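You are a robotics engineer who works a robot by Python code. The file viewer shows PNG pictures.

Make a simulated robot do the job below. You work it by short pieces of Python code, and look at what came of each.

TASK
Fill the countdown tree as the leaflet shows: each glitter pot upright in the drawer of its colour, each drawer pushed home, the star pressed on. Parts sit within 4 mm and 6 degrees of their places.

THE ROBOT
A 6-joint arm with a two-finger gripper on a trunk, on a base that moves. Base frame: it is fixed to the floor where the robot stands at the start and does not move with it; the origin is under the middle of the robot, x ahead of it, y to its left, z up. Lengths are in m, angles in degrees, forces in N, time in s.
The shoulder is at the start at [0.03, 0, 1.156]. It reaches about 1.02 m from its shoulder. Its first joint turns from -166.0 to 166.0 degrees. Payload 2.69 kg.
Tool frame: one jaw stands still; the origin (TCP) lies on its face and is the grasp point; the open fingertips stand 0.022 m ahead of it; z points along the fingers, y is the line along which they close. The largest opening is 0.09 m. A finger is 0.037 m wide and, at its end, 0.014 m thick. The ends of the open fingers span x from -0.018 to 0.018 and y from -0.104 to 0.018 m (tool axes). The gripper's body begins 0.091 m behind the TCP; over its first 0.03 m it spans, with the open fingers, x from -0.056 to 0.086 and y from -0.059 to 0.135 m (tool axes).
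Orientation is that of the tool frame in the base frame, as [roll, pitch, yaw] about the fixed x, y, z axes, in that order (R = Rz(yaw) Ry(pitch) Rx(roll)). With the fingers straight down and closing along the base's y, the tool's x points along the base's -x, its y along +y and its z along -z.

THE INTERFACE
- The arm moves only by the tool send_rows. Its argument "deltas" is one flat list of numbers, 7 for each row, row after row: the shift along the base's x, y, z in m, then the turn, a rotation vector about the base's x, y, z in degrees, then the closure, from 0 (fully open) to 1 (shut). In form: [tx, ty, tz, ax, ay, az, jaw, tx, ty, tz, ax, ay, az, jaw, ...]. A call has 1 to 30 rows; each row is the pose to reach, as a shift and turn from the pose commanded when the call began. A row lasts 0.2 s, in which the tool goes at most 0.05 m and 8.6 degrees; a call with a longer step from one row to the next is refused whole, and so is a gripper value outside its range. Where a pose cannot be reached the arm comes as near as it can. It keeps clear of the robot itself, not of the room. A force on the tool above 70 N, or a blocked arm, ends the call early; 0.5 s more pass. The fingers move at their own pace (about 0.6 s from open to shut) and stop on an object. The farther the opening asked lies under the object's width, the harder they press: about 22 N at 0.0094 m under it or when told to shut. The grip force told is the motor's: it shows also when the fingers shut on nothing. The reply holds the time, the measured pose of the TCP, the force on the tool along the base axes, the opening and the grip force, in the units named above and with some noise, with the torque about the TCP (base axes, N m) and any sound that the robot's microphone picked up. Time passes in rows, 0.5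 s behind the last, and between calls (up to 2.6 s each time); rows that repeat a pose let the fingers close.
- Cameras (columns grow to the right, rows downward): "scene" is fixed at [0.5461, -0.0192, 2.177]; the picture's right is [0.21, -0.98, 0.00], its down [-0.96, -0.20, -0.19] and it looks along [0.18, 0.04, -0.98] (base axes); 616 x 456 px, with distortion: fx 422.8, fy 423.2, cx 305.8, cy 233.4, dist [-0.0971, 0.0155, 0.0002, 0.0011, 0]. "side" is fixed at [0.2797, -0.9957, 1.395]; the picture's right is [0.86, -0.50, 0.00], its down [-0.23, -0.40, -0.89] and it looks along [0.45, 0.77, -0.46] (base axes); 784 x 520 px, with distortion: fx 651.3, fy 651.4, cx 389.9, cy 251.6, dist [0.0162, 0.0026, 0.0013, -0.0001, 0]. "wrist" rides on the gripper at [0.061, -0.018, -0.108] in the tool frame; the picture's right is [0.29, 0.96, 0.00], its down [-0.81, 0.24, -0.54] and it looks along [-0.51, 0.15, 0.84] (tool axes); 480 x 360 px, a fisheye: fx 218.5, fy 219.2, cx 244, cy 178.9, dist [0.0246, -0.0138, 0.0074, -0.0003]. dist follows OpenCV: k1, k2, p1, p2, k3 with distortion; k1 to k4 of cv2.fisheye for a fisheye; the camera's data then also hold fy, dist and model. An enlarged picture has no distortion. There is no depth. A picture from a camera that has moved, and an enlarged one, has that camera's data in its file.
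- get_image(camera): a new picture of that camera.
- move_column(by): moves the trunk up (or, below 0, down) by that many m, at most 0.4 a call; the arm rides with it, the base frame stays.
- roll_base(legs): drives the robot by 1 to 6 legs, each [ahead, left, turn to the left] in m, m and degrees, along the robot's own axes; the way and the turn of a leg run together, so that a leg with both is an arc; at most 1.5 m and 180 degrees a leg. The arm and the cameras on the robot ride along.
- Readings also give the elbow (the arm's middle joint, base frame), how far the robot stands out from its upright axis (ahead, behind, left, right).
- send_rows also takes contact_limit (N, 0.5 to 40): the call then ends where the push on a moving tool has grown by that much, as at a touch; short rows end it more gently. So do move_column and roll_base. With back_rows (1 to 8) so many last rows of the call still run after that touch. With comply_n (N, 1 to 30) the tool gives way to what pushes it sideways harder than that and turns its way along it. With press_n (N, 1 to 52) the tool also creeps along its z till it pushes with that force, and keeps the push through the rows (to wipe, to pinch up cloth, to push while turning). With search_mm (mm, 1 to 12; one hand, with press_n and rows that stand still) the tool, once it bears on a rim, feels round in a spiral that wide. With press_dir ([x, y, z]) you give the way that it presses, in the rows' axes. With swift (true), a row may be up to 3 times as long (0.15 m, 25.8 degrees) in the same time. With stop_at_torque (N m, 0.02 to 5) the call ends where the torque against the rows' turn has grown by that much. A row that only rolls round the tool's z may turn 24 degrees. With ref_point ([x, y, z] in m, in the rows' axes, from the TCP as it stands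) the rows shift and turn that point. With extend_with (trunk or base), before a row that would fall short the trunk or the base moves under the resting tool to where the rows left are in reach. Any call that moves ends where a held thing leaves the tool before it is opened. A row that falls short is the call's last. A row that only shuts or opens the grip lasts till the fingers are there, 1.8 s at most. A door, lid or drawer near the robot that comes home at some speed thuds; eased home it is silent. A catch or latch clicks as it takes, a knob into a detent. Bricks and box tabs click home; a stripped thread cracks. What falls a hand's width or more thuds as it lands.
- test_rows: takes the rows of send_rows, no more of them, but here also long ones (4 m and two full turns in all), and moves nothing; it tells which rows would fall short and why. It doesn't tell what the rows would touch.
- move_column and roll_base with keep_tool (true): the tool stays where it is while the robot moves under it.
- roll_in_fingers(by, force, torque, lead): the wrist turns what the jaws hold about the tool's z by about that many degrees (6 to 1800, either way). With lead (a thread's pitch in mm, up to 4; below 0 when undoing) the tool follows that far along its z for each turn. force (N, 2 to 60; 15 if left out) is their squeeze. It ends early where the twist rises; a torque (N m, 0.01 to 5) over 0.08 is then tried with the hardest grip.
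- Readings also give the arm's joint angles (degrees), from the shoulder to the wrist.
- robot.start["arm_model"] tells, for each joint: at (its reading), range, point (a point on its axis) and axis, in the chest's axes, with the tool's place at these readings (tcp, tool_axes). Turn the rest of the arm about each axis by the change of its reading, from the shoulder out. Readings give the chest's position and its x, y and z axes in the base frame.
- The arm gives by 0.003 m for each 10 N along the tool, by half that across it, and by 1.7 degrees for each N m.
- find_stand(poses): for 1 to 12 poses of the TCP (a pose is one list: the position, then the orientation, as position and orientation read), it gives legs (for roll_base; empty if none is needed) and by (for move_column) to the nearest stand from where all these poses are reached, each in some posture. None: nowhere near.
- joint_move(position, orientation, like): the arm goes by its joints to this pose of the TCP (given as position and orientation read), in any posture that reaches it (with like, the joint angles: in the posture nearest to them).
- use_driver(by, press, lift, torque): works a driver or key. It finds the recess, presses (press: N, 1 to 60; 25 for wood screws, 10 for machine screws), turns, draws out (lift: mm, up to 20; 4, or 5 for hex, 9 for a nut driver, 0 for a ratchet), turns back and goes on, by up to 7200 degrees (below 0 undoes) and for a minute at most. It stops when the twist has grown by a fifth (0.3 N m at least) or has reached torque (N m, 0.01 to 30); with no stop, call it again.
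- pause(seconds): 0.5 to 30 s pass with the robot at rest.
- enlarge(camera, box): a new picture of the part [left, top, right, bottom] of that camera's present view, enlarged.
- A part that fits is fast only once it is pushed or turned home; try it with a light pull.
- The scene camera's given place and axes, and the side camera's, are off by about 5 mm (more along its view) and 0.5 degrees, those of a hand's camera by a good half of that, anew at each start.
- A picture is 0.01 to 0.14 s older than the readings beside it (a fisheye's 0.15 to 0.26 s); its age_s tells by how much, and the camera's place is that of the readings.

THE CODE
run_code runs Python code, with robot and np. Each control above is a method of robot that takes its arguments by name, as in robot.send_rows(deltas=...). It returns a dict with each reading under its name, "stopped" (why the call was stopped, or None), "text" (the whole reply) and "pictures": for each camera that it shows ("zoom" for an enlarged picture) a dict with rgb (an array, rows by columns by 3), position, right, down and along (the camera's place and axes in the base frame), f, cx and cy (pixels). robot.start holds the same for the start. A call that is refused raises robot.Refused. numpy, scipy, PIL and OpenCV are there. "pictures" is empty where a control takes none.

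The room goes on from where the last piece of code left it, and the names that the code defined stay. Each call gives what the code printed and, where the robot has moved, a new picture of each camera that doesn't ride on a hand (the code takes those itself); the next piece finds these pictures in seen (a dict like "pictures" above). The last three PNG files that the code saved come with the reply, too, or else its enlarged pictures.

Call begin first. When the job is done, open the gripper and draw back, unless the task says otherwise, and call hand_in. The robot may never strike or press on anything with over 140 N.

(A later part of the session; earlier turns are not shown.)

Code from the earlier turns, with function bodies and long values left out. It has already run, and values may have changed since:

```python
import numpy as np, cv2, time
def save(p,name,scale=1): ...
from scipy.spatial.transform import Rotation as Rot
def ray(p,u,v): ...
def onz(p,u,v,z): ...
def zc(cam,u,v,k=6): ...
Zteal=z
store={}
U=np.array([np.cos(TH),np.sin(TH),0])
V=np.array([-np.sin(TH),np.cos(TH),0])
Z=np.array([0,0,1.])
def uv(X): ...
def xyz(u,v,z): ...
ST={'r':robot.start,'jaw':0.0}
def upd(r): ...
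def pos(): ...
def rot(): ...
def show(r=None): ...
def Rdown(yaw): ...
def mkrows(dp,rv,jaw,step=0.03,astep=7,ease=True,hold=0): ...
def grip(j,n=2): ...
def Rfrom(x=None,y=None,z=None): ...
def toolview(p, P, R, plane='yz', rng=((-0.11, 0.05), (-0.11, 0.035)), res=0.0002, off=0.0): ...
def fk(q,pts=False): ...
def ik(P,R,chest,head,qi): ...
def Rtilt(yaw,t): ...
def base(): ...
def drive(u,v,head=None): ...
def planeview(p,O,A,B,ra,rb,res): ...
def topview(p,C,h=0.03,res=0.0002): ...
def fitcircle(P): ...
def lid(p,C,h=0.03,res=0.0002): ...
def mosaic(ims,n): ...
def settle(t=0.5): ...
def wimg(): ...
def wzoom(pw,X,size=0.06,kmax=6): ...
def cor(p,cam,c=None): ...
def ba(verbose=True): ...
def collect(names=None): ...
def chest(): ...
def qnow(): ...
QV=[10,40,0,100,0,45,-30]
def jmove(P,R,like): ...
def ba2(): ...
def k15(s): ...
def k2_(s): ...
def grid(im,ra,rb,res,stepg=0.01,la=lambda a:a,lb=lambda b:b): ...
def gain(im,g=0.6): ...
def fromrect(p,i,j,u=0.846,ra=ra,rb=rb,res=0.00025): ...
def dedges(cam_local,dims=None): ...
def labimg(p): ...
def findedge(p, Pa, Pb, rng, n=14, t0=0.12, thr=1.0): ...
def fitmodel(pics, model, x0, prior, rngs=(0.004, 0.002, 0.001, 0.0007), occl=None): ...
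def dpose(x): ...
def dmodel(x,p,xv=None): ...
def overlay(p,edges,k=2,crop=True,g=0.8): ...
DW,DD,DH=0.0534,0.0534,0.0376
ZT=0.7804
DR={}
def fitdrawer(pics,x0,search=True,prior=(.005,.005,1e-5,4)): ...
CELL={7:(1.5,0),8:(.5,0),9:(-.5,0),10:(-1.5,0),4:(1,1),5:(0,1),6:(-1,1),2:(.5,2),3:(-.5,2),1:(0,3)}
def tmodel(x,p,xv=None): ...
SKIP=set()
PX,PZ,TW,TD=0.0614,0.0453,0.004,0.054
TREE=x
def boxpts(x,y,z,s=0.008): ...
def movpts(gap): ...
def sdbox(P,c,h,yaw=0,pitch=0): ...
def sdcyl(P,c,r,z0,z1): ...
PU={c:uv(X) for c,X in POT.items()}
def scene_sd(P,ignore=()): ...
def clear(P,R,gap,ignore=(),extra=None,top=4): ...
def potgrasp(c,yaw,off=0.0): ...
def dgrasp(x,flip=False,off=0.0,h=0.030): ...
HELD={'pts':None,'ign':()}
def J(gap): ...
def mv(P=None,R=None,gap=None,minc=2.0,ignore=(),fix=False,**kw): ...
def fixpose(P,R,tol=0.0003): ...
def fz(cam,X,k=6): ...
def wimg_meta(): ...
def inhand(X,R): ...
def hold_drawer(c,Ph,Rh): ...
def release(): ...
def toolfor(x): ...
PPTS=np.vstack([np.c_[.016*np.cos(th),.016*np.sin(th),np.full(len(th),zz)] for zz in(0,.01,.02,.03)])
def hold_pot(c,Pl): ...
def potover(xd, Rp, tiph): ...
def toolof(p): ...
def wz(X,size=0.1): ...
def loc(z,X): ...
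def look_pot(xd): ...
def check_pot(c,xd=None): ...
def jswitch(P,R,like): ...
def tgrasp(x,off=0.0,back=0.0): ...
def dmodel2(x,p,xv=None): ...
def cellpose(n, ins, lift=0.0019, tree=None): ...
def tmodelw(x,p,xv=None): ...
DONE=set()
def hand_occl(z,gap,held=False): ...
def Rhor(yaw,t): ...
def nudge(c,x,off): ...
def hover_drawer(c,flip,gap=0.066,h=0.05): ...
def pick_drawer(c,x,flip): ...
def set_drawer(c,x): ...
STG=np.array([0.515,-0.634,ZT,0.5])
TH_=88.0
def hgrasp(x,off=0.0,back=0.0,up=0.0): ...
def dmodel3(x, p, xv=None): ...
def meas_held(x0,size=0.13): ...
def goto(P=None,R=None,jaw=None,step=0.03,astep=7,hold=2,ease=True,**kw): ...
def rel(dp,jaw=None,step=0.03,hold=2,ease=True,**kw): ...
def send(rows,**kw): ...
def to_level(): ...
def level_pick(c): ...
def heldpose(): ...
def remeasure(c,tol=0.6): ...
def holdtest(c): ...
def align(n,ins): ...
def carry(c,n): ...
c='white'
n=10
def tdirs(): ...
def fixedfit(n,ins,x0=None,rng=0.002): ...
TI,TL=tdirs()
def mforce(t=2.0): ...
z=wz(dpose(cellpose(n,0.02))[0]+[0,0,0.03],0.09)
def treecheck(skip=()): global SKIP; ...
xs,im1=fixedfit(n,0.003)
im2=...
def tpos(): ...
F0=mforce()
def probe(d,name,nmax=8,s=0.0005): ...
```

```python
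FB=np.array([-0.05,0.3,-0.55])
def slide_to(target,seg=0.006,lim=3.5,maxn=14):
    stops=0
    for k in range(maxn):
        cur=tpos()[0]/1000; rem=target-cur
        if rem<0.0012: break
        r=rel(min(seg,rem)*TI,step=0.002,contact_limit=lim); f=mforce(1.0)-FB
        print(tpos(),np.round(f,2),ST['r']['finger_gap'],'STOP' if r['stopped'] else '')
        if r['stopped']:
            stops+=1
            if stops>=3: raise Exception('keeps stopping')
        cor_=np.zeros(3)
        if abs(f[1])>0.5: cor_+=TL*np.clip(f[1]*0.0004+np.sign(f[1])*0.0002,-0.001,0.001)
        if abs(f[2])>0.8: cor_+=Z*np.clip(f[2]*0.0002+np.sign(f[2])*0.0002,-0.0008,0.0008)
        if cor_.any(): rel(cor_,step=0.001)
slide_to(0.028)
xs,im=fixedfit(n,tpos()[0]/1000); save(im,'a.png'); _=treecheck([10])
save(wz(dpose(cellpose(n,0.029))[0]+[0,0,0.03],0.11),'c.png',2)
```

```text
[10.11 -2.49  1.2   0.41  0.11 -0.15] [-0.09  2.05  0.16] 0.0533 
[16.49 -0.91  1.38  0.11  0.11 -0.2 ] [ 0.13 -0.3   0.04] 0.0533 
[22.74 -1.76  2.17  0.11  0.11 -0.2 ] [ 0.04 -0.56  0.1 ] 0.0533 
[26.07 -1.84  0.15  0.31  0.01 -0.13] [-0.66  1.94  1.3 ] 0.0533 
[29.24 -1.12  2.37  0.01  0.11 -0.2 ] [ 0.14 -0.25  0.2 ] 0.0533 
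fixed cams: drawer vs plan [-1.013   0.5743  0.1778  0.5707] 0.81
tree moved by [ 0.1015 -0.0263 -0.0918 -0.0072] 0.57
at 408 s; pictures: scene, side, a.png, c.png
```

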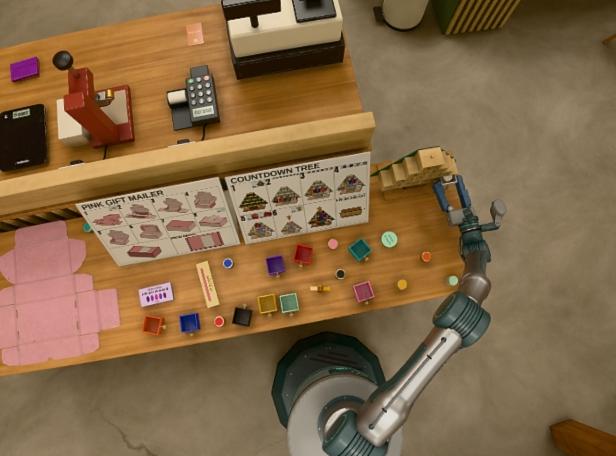

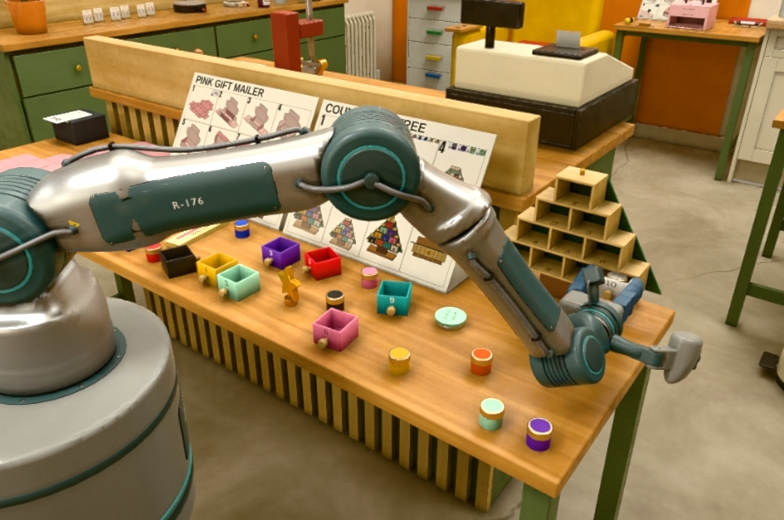

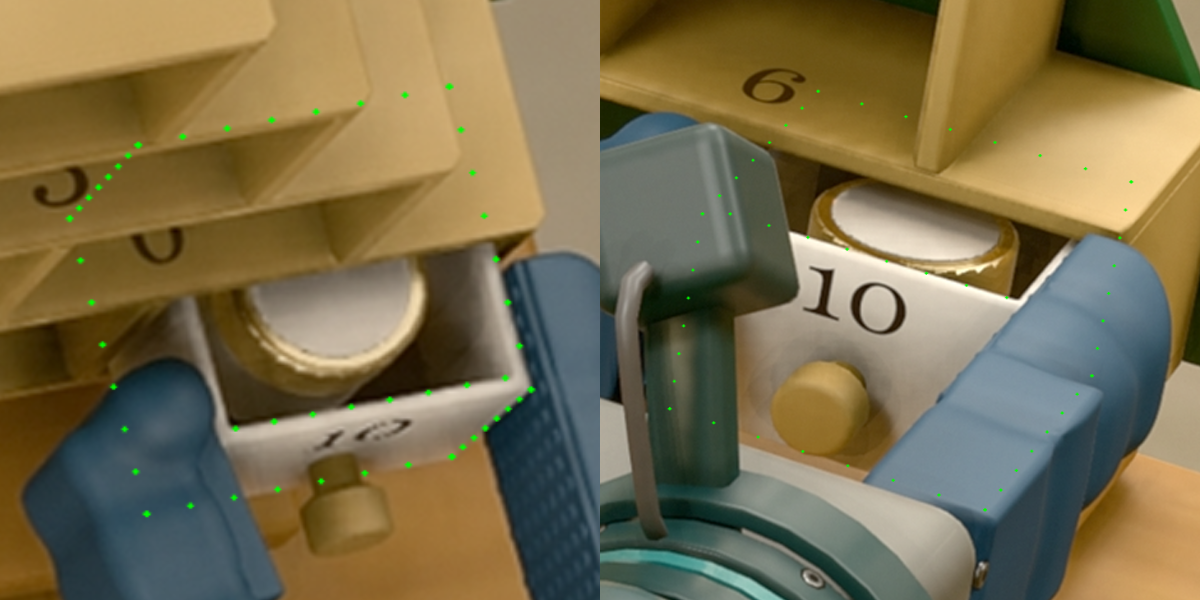

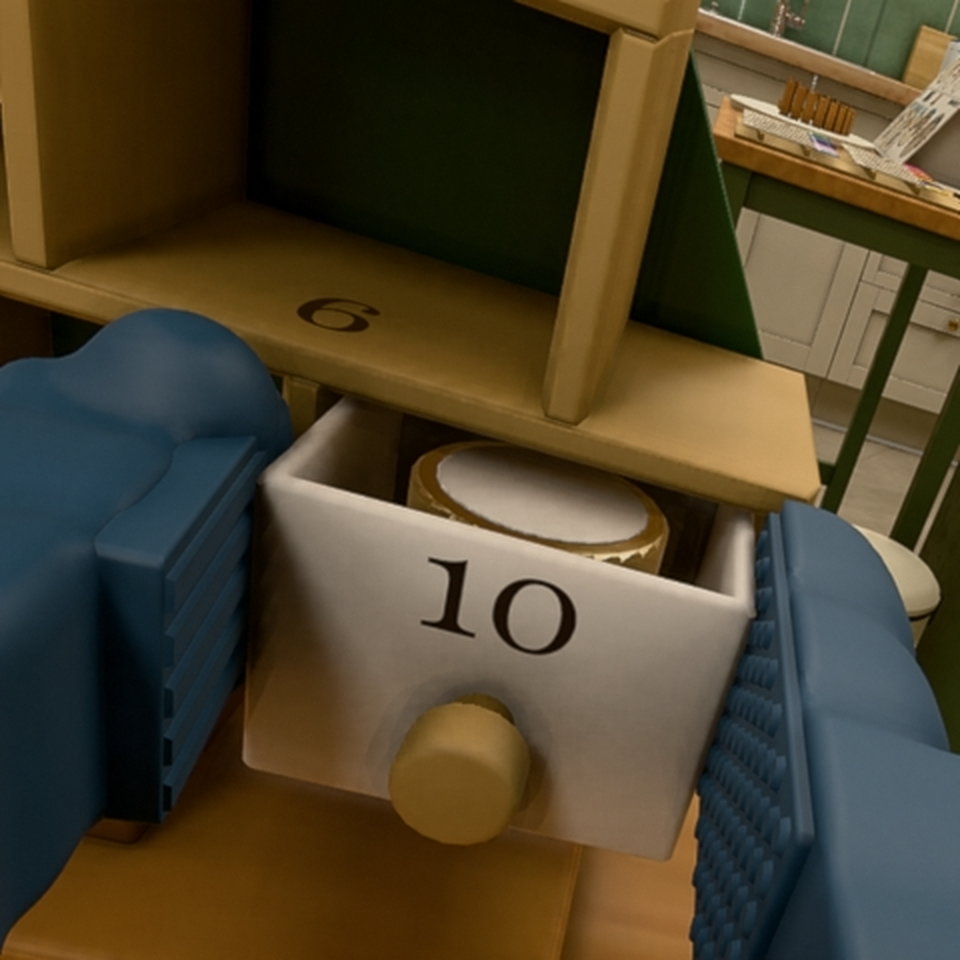

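```python
def letgo(c,n):
    ins=tpos()[0]/1000
    grip(J(0.060)); release(); DR[c]=cellpose(n,ins,0.001)
    rel(rot().apply([0,0.002,0]),step=0.002); rel(-0.048*TI+0.002*Z,step=0.012)
    xs,im=fixedfit(n,ins); DR[c][:2]=xs[:2]
    return xs,im
def pushpose(n,ins,t=TH_):
    # fingertip touching the knob of a drawer that is 'ins' deep
    X,R=dpose(cellpose(n,ins,0.001)); Rt=Rhor(22+TREE[3],t)
    return X+R.apply([-DD/2-KNOB-0.0222,0.006,0.028]),Rt
KNOB=0.016
xs,im=letgo(c,n); save(im,'a.png')
ins=(dpose(xs)[0]-dpose(TREE[:4])[0])@TI+DD/2; print('ins',ins)
print(mv(*pushpose(n,ins-0.008),gap=0.004,step=0.012))
pd=fz('side',dpose(xs)[0],6); ps=fz('scene',dpose(xs)[0],6); save(pd,'b.png')
X,R=dpose(xs); r_=(-0.06,0.03); r2=(-0.04,0.04)
save(grid(planeview(cor(store['d','pink'][0],'scene'),dpose(DR['pink'])[0]+[0,0,0.014],dpose(DR['pink'])[1].apply([1,0,0]),dpose(DR['pink'])[1].apply([0,-1,0]),r_,r2,0.0001),r_,r2,0.0001,0.005),'c.png')
```

```text
fixed cams: drawer vs plan [-1.5593  0.452  -1.7071 -0.0945] 0.61
ins 0.02768450821820375
(8.1, 'k_white', 'fixed')
at 414 s; pictures: scene, side, a.png, b.png, c.png
```

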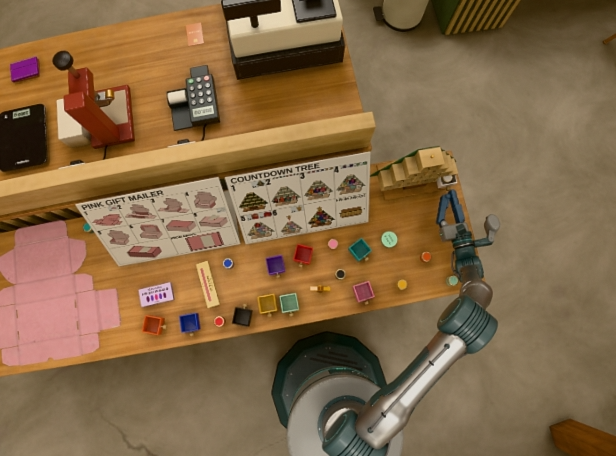

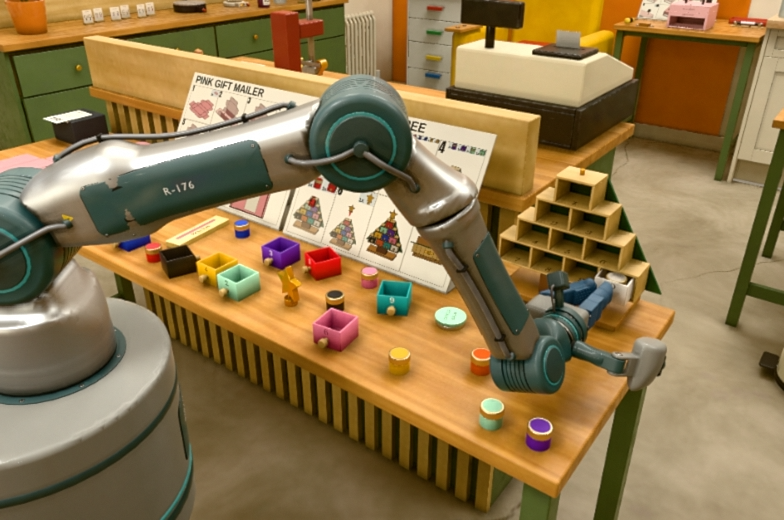

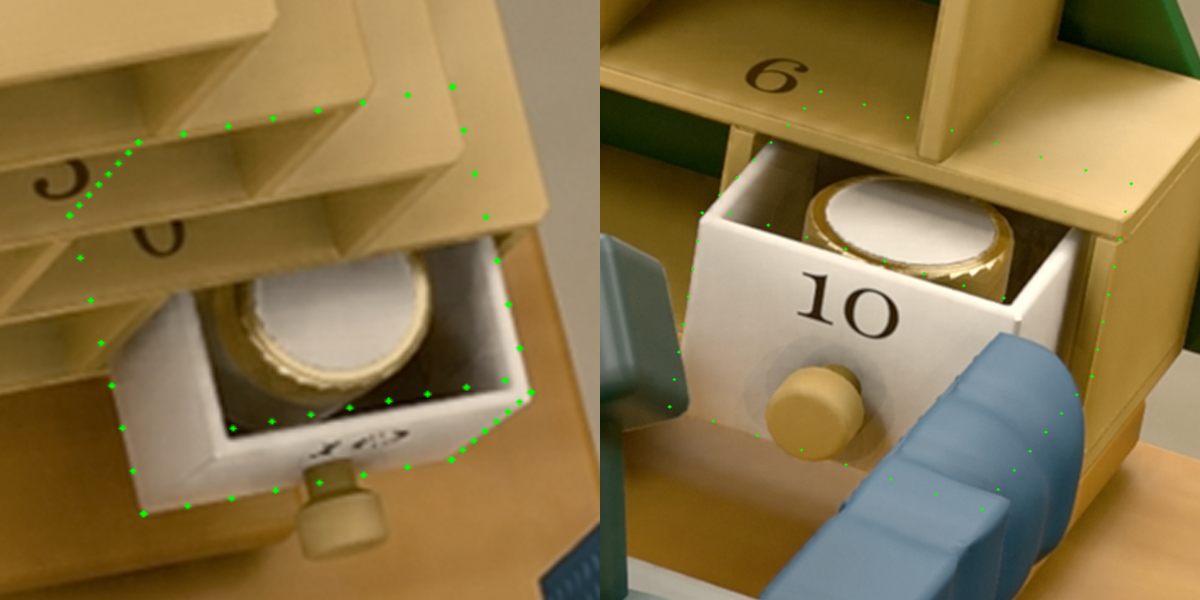

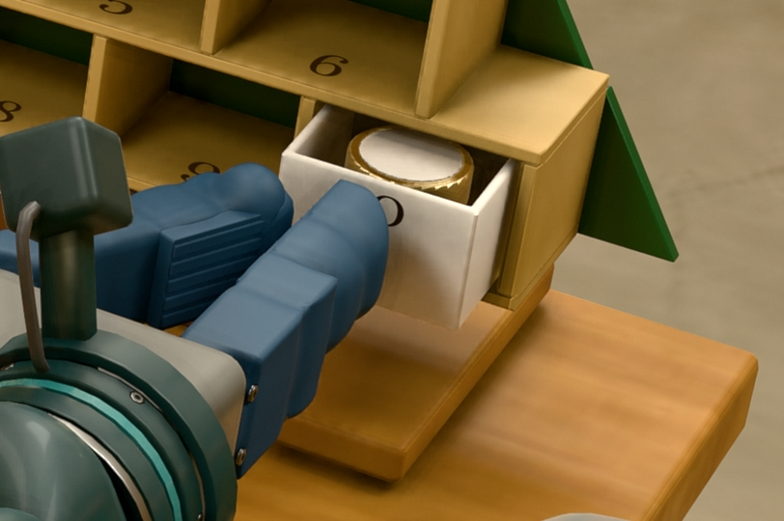

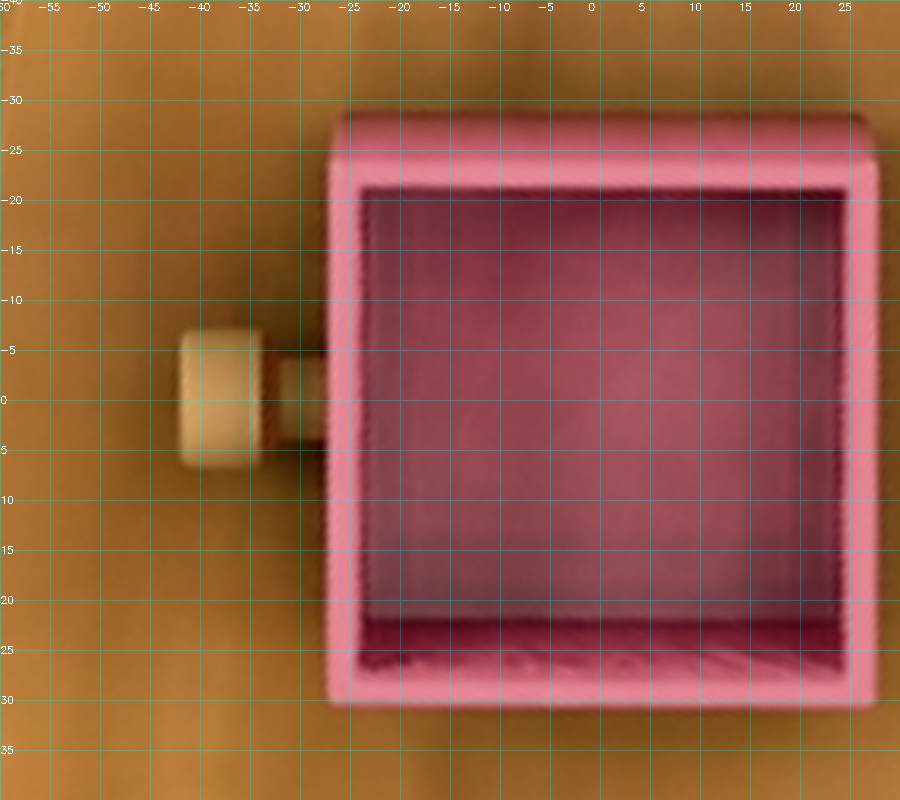

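```python
KNOB=0.0153
def tipins(n):
    return (pos()-pushpose(n,0.0)[0])@TI
def pushhome(c,n,lim=2.0):
    r=rel((0.050-tipins(n))*TI,step=0.002,contact_limit=3.0); print('first push to',round(tipins(n)*1000,1),mforce(1.0)-FB,r['stopped'])
    if r['stopped']: raise Exception('early stop')
    d=0.0575-tipins(n); N=int(np.ceil(d/0.0003))
    r=send([(TI*d*t,np.zeros(3),ST['jaw']) for t in np.arange(1,N+1)/N],contact_limit=lim); print('second push to',round(tipins(n)*1000,1),mforce(1.0)-FB,r['stopped'])
    rel(-0.03*TI+0.004*Z,step=0.008)
    DR[c]=cellpose(n,DD,0.001); DONE.add(n)
def frontview(n,half=0.05):
    X,R=dpose(cellpose(n,DD,0.001)); O=X+R.apply([-DD/2,0,DH/2]); r_=(-half,half); r2=(-0.035,0.035)
    pd=fz('side',O,6); ps=fz('scene',O,6); z=wz(O,0.12)
    return [grid(planeview(p,O,-TL,-Z,r_,r2,0.0002),r_,r2,0.0002) for p in(pd,ps,z)],pd
pushhome(c,n); grip(J(0.066))
ims,pd=frontview(n); save(np.hstack(ims),'a.png'); save(pd,'b.png'); _=treecheck()
```

```text
first push to 47.5 [ 0.2  -0.54  0.51] None
second push to 54.8 [ 0.   -0.11  0.34] stopped in row 27: the force on the tool changed by as much as was asked; the commanded pose now lies on the row's line, as far along as the tool got
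tree moved by [ 0.1044  0.0139 -0.0904 -0.04  ] 0.59
at 429 s; pictures: scene, side, a.png, b.png
```

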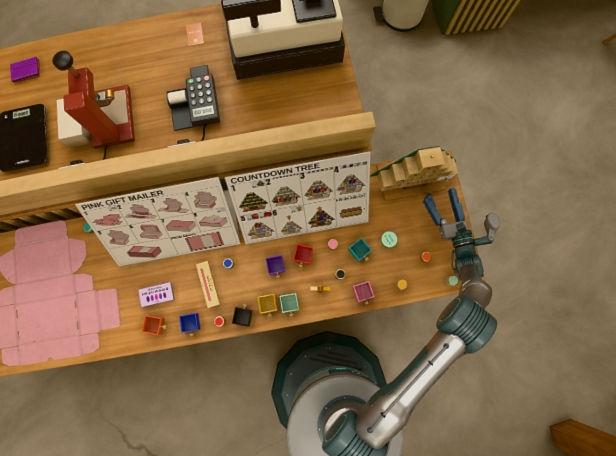

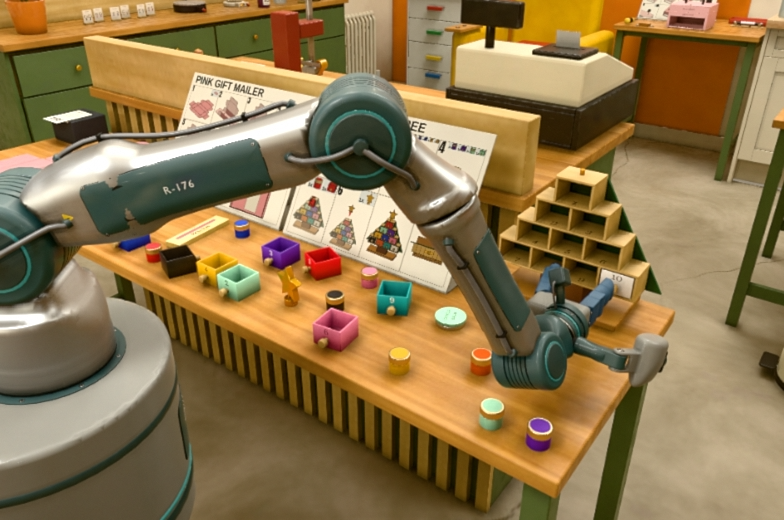

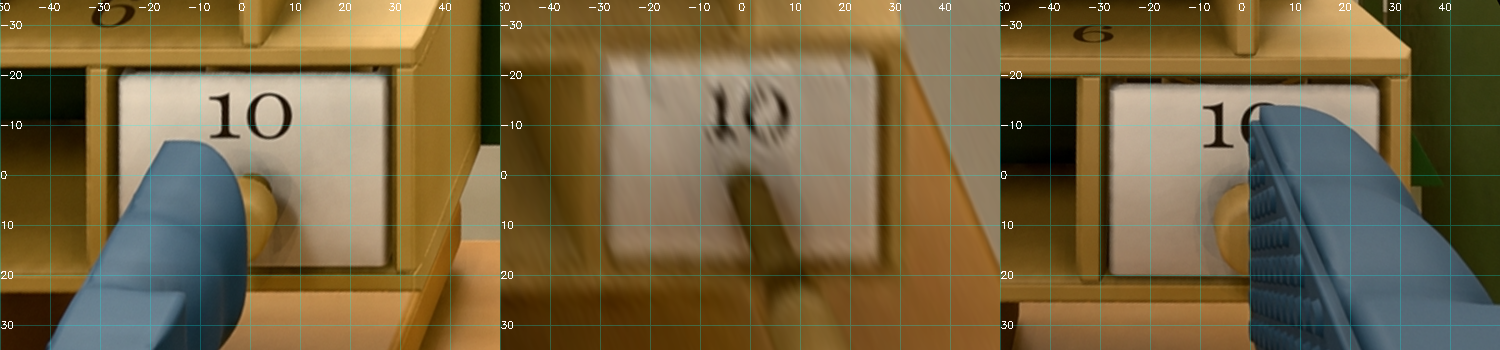

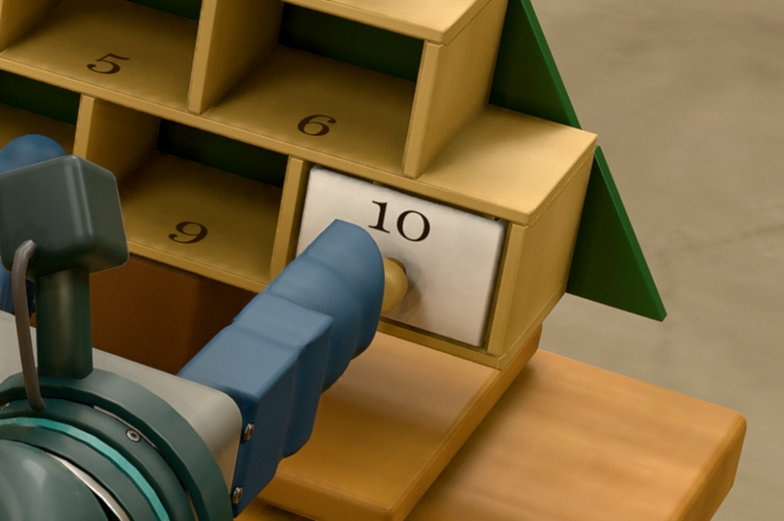

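```python
def to_vertical(yaw=22):
    print(mv(pos()-0.03*TI+[0,0,0.05],gap=0.066,step=0.02))
    print(mv(xyz(0.54,-0.66,1.03),minc=10))
    print(jswitch(xyz(0.54,-0.66,1.03),Rdown(yaw),QV))
def travel(P,R,zc_=0.93,gap=None,minc=15,step=0.035):
    if pos()[2]<zc_-0.002: mv(np.r_[pos()[:2],zc_],step=0.02,minc=2)
    a,b=uv(pos()),uv(P)
    if (a[1]+0.27)*(b[1]+0.27)<0 and min(a[0],b[0])<0.56:
        t=(-0.27-a[1])/(b[1]-a[1]); Rm=Rot.from_rotvec((R*rot().inv()).as_rotvec()*t)*rot()
        mv(xyz(max(0.57,a[0]+t*(b[0]-a[0])),-0.27,zc_),Rm,gap=gap,minc=minc,step=step)
    return mv(np.r_[P[:2],max(zc_,P[2])],R,gap=gap,minc=minc,step=step)
def stage_drawer(c,flip=False):
    Pg,Rg=dgrasp(DR[c],flip,0.004); print(travel(Pg,Rg,gap=0.066))
    x,z=hover_drawer(c,flip); pick_drawer(c,x,flip)
    Pp,Rp=toolfor(STG); print(travel(Pp,Rp,0.915,step=0.025)); set_drawer(c,STG)
    x,q,info=fitdrawer([fz('side',xyz(*STG[:3])+[0,0,0.02])],STG); print('staged',x,round(q,2)); DR[c]=x
to_vertical(); c='teal'
print(clear(*dgrasp(DR[c],False,0.004),0.066,('d_teal',)))
stage_drawer(c); save(fz('side',xyz(*STG[:3])+[0,0,0.03],4),'a.png')
```

```text
(26.6, 'p_purple', 'wristball')
(67.1, 'p_mint', 'wristball')
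(115.8, 'p_yellow', 'moving')
[(8.0, 'table', 'fixed'), (21.4, 'balm', 'moving'), (25.3, 'k_teal', 'fixed'), (34.4, 'star', 'handle')]
(90.1, 'd_teal', 'fixed')
hover (20.8, 'd_teal', 'fixed') seen [ 0.6671 -0.4379  0.7795 28.6918] [ 0.0005 -0.0006 -0.0009  0.9393] 0.82 82
grip 0.0539 18.4 in hand [ -0.0305 -25.8902  31.2614] [179.8463   0.1928 179.7091] 0.91
(73.0, 'p_yellow', 'held')
(7.0, 'table', 'held')
set down at [ 0.1848 -0.1084 -1.2302]
staged [ 0.5146 -0.6359  0.7804  0.2013] 0.99
at 468 s; pictures: scene, side, a.png
```

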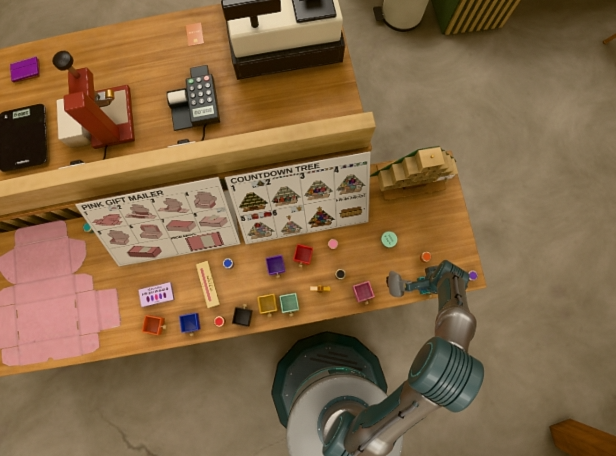

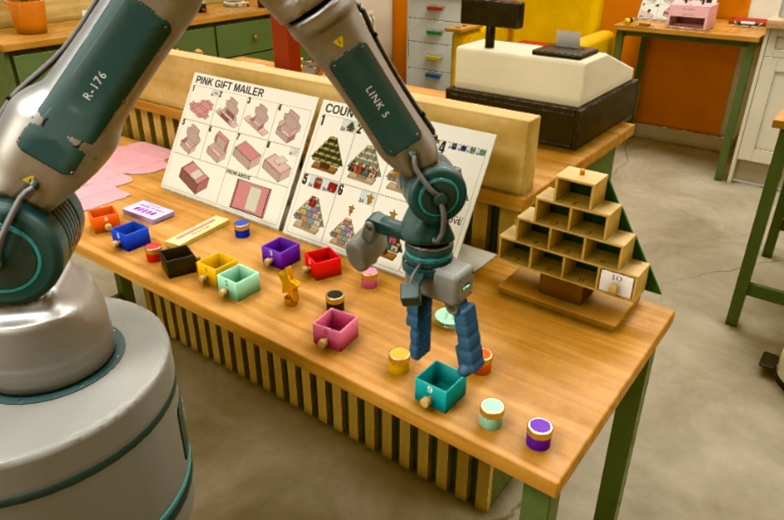

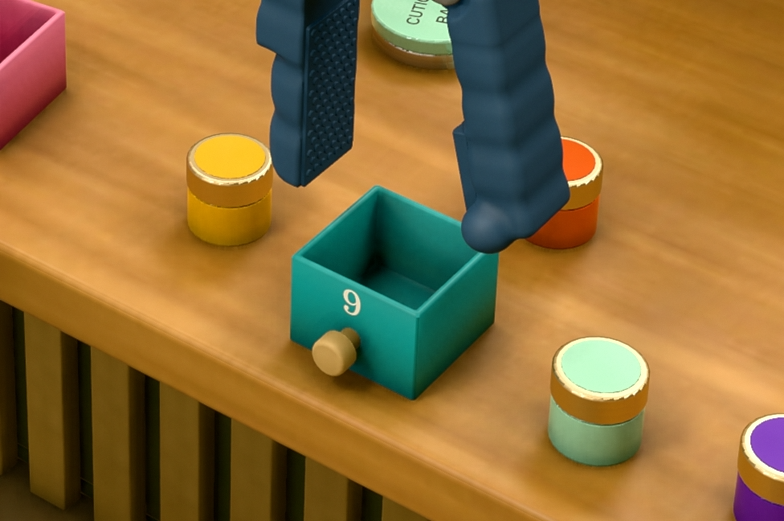

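```python
print(travel(xyz(0.60,-0.22,1.0),Rdown(22),1.0,gap=0.05))
drive(0.145,0.40); show(); settle()
pw=wimg(); save(pw,'a.png',2)
X=xyz(*PU['teal']); z=wz(X+[0,0,0.08],0.45); save(z,'b.png',2); ZL1=z
```

```text
(125.1, 'star', 'fixed')
base [0.1548 0.4165 0.    ] -0.5 None
uvz [0.6331 0.4639 1.0015] ori [179.8, 0.0, -158.5] F [-0.7, -0.9, 0.3] gap 0.0501 grip 0.0 q [-30.2, 15.0, 0.0, 116.2, 0.2, 48.6, 8.1] stop None []
at 480 s; pictures: scene, side, a.png, b.png
```

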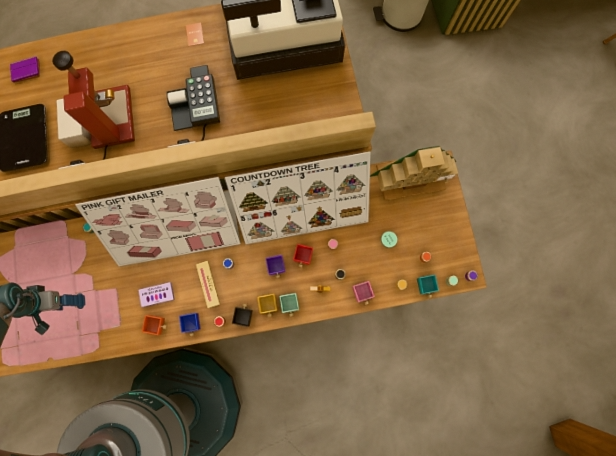

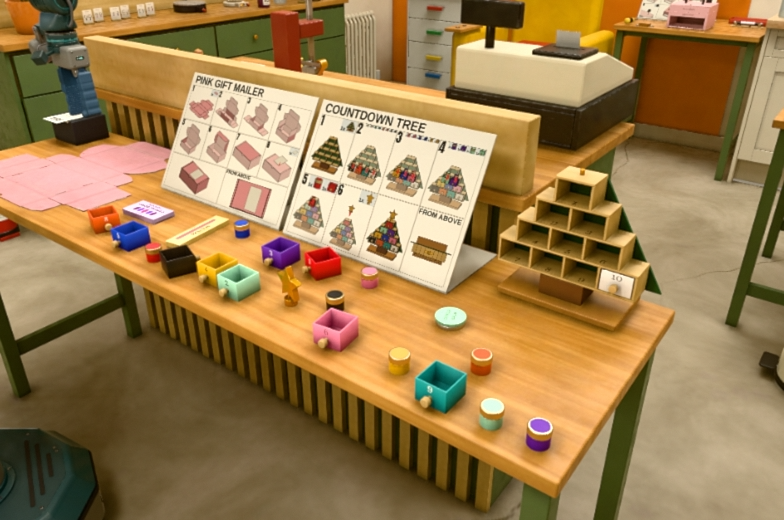

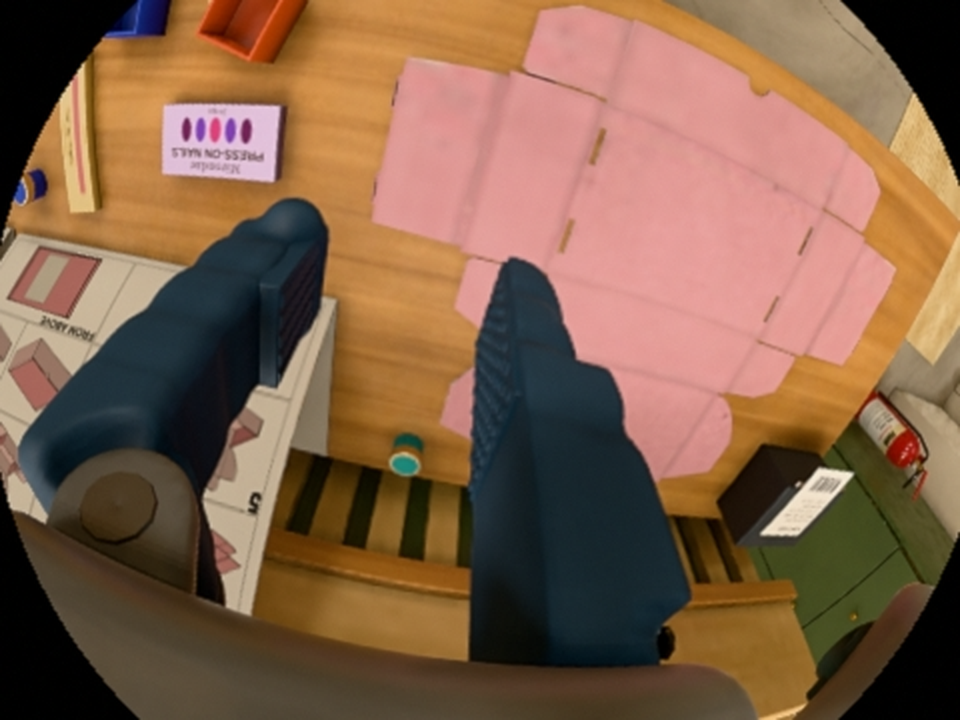

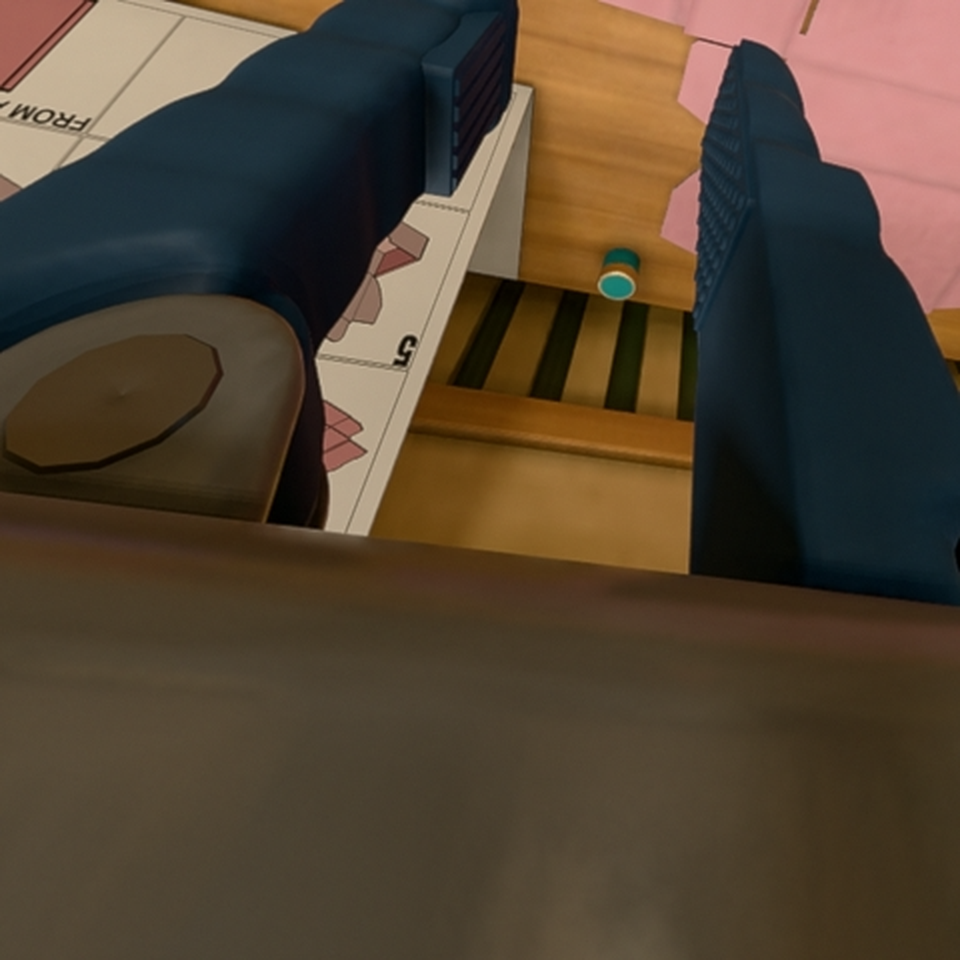

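```python
a,ra_,ea,ia=lid(wz(X,0.08),X); print('teal seen',uv(a),uv(a)-PU['teal'],ra_,ea)
ct=cor(Zteal,'scene')
def edge_uz(o1,o2):
    A=[];b=[]
    for p,px in(o1,o2):
        o,d=ray(p,*px); n_=np.cross(d,TL); A.append([n_@TI,n_[2]]); b.append(n_@o)
    s=np.linalg.solve(A,b); return s[0]-0.46*(V@TI),s[1]
print('top edge lower',edge_uz((ct,k15((200,222))),(ZL1,k2_((560,402)))))
print('top edge upper',edge_uz((ct,k15((200,193))),(ZL1,k2_((560,449)))))
o,d=ray(ct,*k15((200,85))); print('rail top at z=1.07',uv(o+d*(1.07-o[2])/d[2]))
o,d=ray(ct,*k15((387,177))); print('leaflet top corner',uv(o+d*(1.048-o[2])/d[2]))
print('leaflet foot',uv(onz(ZL1,*k2_((533,88)),ZT)),uv(onz(ZL1,*k2_((519,278)),ZT)),'table back',uv(onz(ZL1,*k2_((660,306)),ZT)))
PU['teal']=uv(a)
for yaw in(30,40,50,60,70,80):
    Pg,Rg=potgrasp('teal',yaw,0.003); print(yaw,clear(Pg,Rg,0.044,('p_teal',)),np.round(ik(Pg,Rg,chest(),base()[2],QV)[0]))
```

```text
teal seen [0.8983 0.4576 0.8105] [-0.0006 -0.0021  0.    ] 0.013616618483876448 8.497050529516856e-05
top edge lower (np.float64(0.9563086428603327), np.float64(0.8791885709001078))
top edge upper (np.float64(0.9582604842331506), np.float64(0.9119979185065606))
rail top at z=1.07 [0.9455 0.4309 1.07  ]
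leaflet top corner [0.9024 0.3714 1.048 ]
leaflet foot [0.7531 0.3682 0.7804] [0.9432 0.3726 0.7804] table back [0.9449 0.5013 0.7804]
30 [(9.4, 'counter', 'wristball'), (15.1, 'table', 'fixed'), (47.0, 'leafM', 'body'), (234.6, 'nails', 'cam')] [-28.  63.   0.  60.   0.  57.  -2.]
40 [(12.8, 'counter', 'wristball'), (15.1, 'table', 'fixed'), (43.6, 'leafM', 'cam'), (232.2, 'nails', 'cam')] [-28.  63.   0.  61.   0.  57. -12.]
50 [(15.1, 'table', 'fixed'), (15.7, 'counter', 'wristball'), (30.6, 'leafM', 'cam'), (233.0, 'nails', 'cam')] [-28.  62.   0.  62.   0.  56. -23.]
60 [(15.1, 'table', 'fixed'), (18.1, 'counter', 'wrist'), (20.1, 'leafM', 'cam'), (233.7, 'nails', 'cam')] [-28.  62.   0.  63.   0.  56. -33.]
70 [(11.6, 'leafM', 'cam'), (13.1, 'counter', 'moving'), (15.1, 'table', 'fixed'), (232.1, 'nails', 'cam')] [-28.  61.   0.  64.   0.  55. -43.]
80 [(9.5, 'counter', 'moving'), (11.9, 'leafM', 'cam'), (15.1, 'table', 'fixed'), (233.8, 'nails', 'cam')] [-28.  61.   0.  65.   0.  55. -53.]
at 480 s; pictures: 570_zoom.png
```

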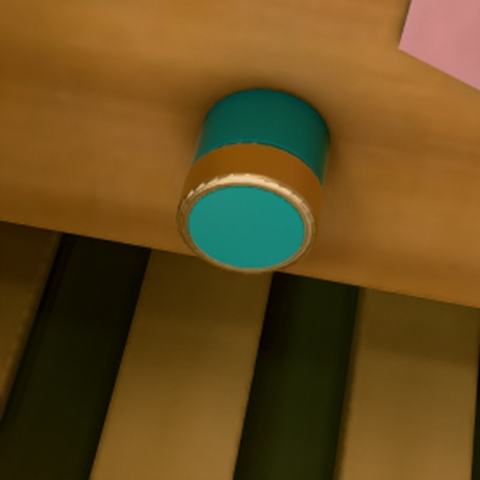

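```python
_sd=scene_sd
def scene_sd(P,ignore=()):
    D=_sd(P,ignore); Q=np.c_[P@U,P@V,P[:,2]]
    D['counterL']=sdbox(Q,[1.3,.9,.55],[.352,.8,.52]); D['mailer']=sdbox(Q,[.70,.72,.782],[.24,.33,.003]) if False else D['counterL']+1
    return D
Rt=Rtilt(22,20)
def potg2(X,Rt,off=0.0,depth=0.007):
    return X-[0,0,depth]+Rt.apply([0,0.016+off,-0.010])
Xp=xyz(*PU['teal']); print(clear(potg2(Xp,Rt,0.004),Rt,0.044,('p_teal',)),np.round(ik(potg2(Xp,Rt),Rt,chest(),base()[2],QV)[0]))
print(mv(xyz(0.76,0.478,0.93),Rt,gap=0.044,minc=15))
print(mv(potg2(Xp,Rt,0.004)-Rt.apply([0,0,0.045]),Rt,step=0.015,contact_limit=5,minc=10)); show()
z=wz(Xp,0.09); a,ra_,ea,ia=lid(z,Xp); print(uv(a)-PU['teal'],ra_,ea)
save(wimg(),'a.png',2); save(fz('scene',pos()+[0,0,0.1],3),'b.png',1.5)
```

```text
[(6.0, 'table', 'fixed'), (26.2, 'counterL', 'handle'), (43.2, 'counter', 'handle'), (44.7, 'leafM', 'moving')] [-29.  54.   0.  84.  -5.  23.  10.]
(65.5, 'leafM', 'moving')
(24.2, 'p_teal', 'fixed')
uvz [0.8799 0.4781 0.8533] ori [-179.7, 19.8, -158.1] F [-0.5, -0.5, 1.3] gap 0.0439 grip 0.1 q [-29.5, 47.7, 0.0, 87.9, -6.5, 24.8, 12.5] stop None []
[-0.0011  0.0024  0.    ] 0.013509017563947089 8.470208789306214e-05
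at 489 s; pictures: scene, side, a.png, b.png
```

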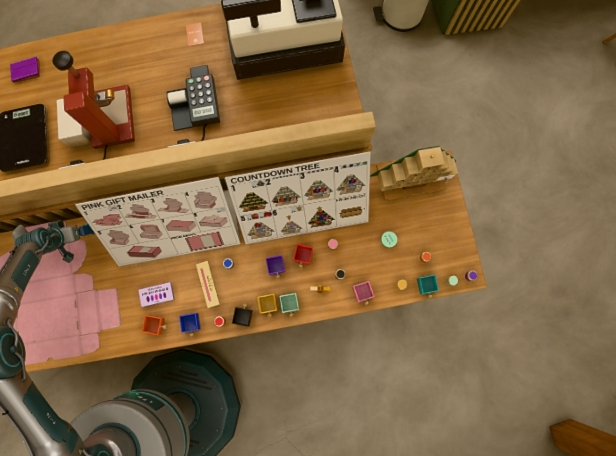

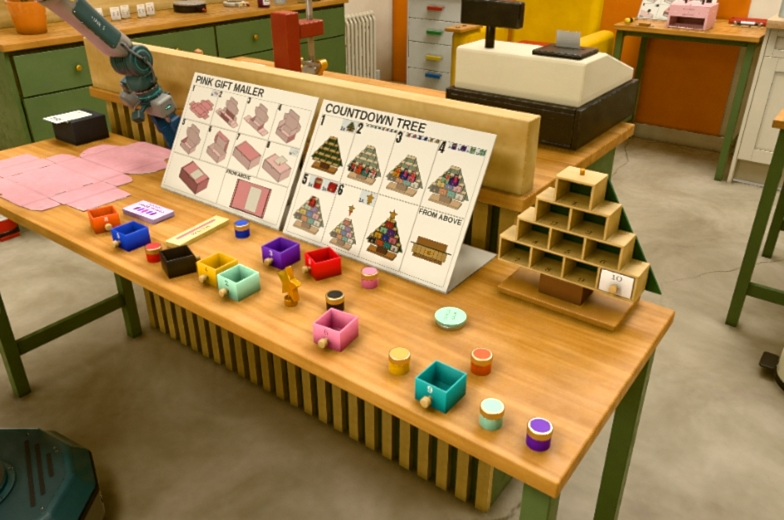

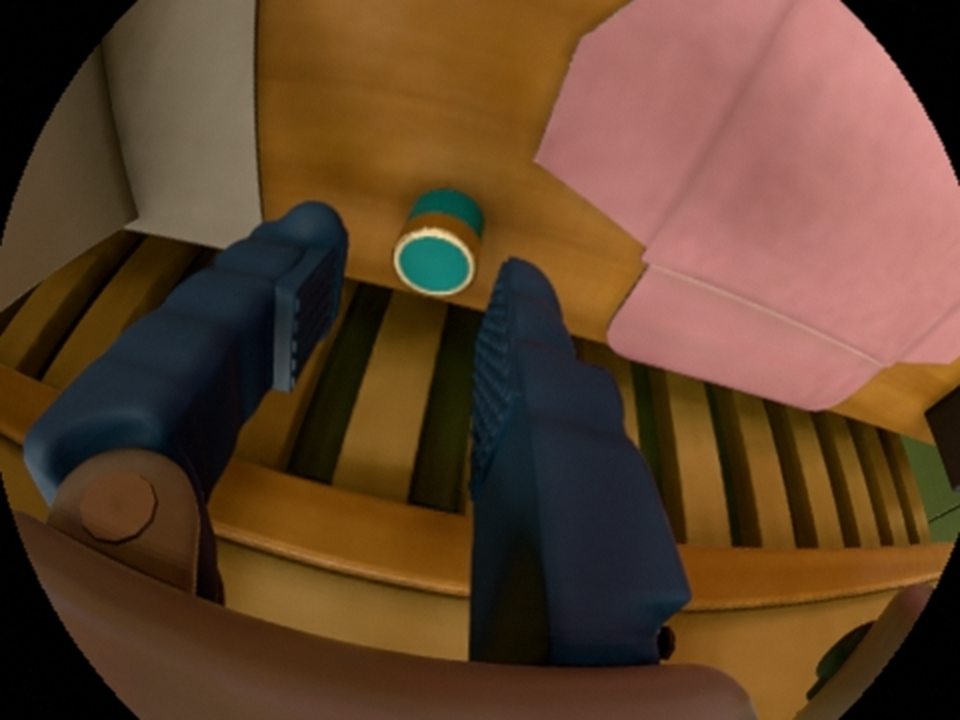

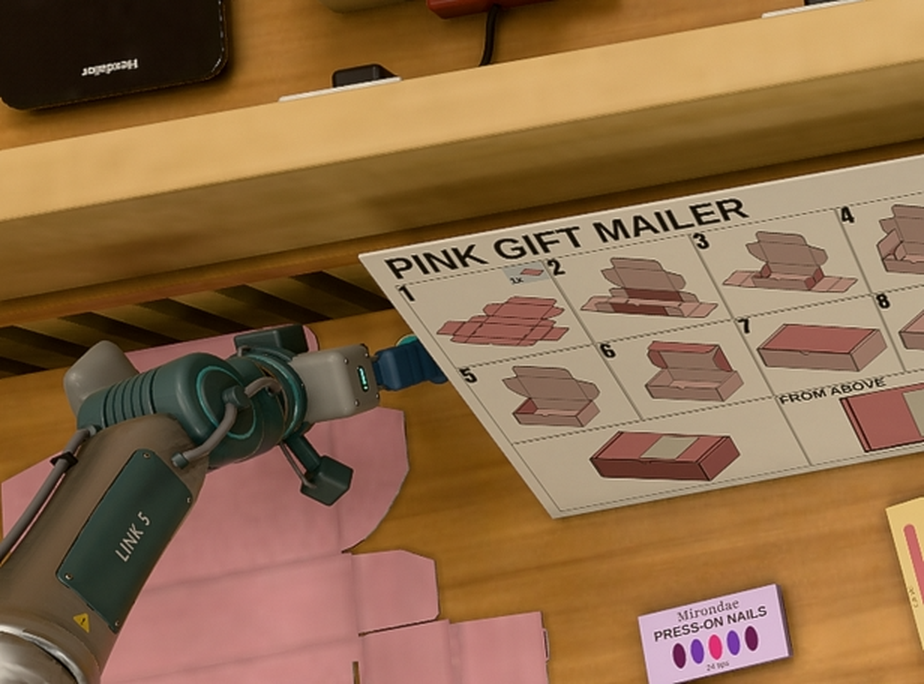

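```python
Xp=a.copy(); ig=('p_teal',)
mv(potg2(Xp,Rt,0.004),Rt,ignore=ig,step=0.01,contact_limit=4)
mv(potg2(Xp,Rt,0.0005),Rt,ignore=ig,step=0.01); grip(J(0.037)); grip(J(0.025),3); show()
z0=wz(Xp,0.09); a0,ra_,ea,_=lid(z0,Xp); Pl=loc(z0,a0); print(Pl,ra_,ea)
Rl=z0['tool'][1].inv()
HELD.update(pts=Rl.apply(PPTS*[1,1,-1])+Pl,ign=ig,P=Pl)
rel([0,0,0.006],step=0.003); settle(3)
def potseen():
    Xh=pos()+rot().apply(HELD['P']); z=wz(Xh,0.09); a1,ra_,ea,_=lid(z,z['tool'][0]+z['tool'][1].apply(HELD['P'])); print('pot in hand',np.round(loc(z,a1)*1000,2),round(ra_*1000,2),round(ea*1000,2),ST['r']['finger_gap']); return z,a1
z1,_=potseen()
print(mv(pos()+[0,0,0.025]-0.05*U,step=0.012)); print(mv(xyz(0.70,0.478,0.86),step=0.02)); z2,_=potseen()
save(np.hstack([z0['rgb'],z1['rgb'],z2['rgb']]),'a.png')
```

```text
uvz [0.8932 0.4774 0.814 ] ori [179.9, 19.8, -158.2] F [-0.3, -0.6, 0.8] gap 0.0311 grip 13.5 q [-29.3, 52.9, 0.0, 84.5, -6.2, 22.7, 12.2] stop None []
[-0.0037 -0.015   0.0053] 0.01372629816509577 0.0005650764786201617
pot in hand [ -3.79 -15.06   5.31] 13.71 0.26 0.0311
(10.5, 'table', 'held')
(33.1, 'table', 'held')
pot in hand [ -3.74 -15.03   5.29] 13.58 0.15 0.0311
at 503 s; pictures: scene, side, a.png
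```

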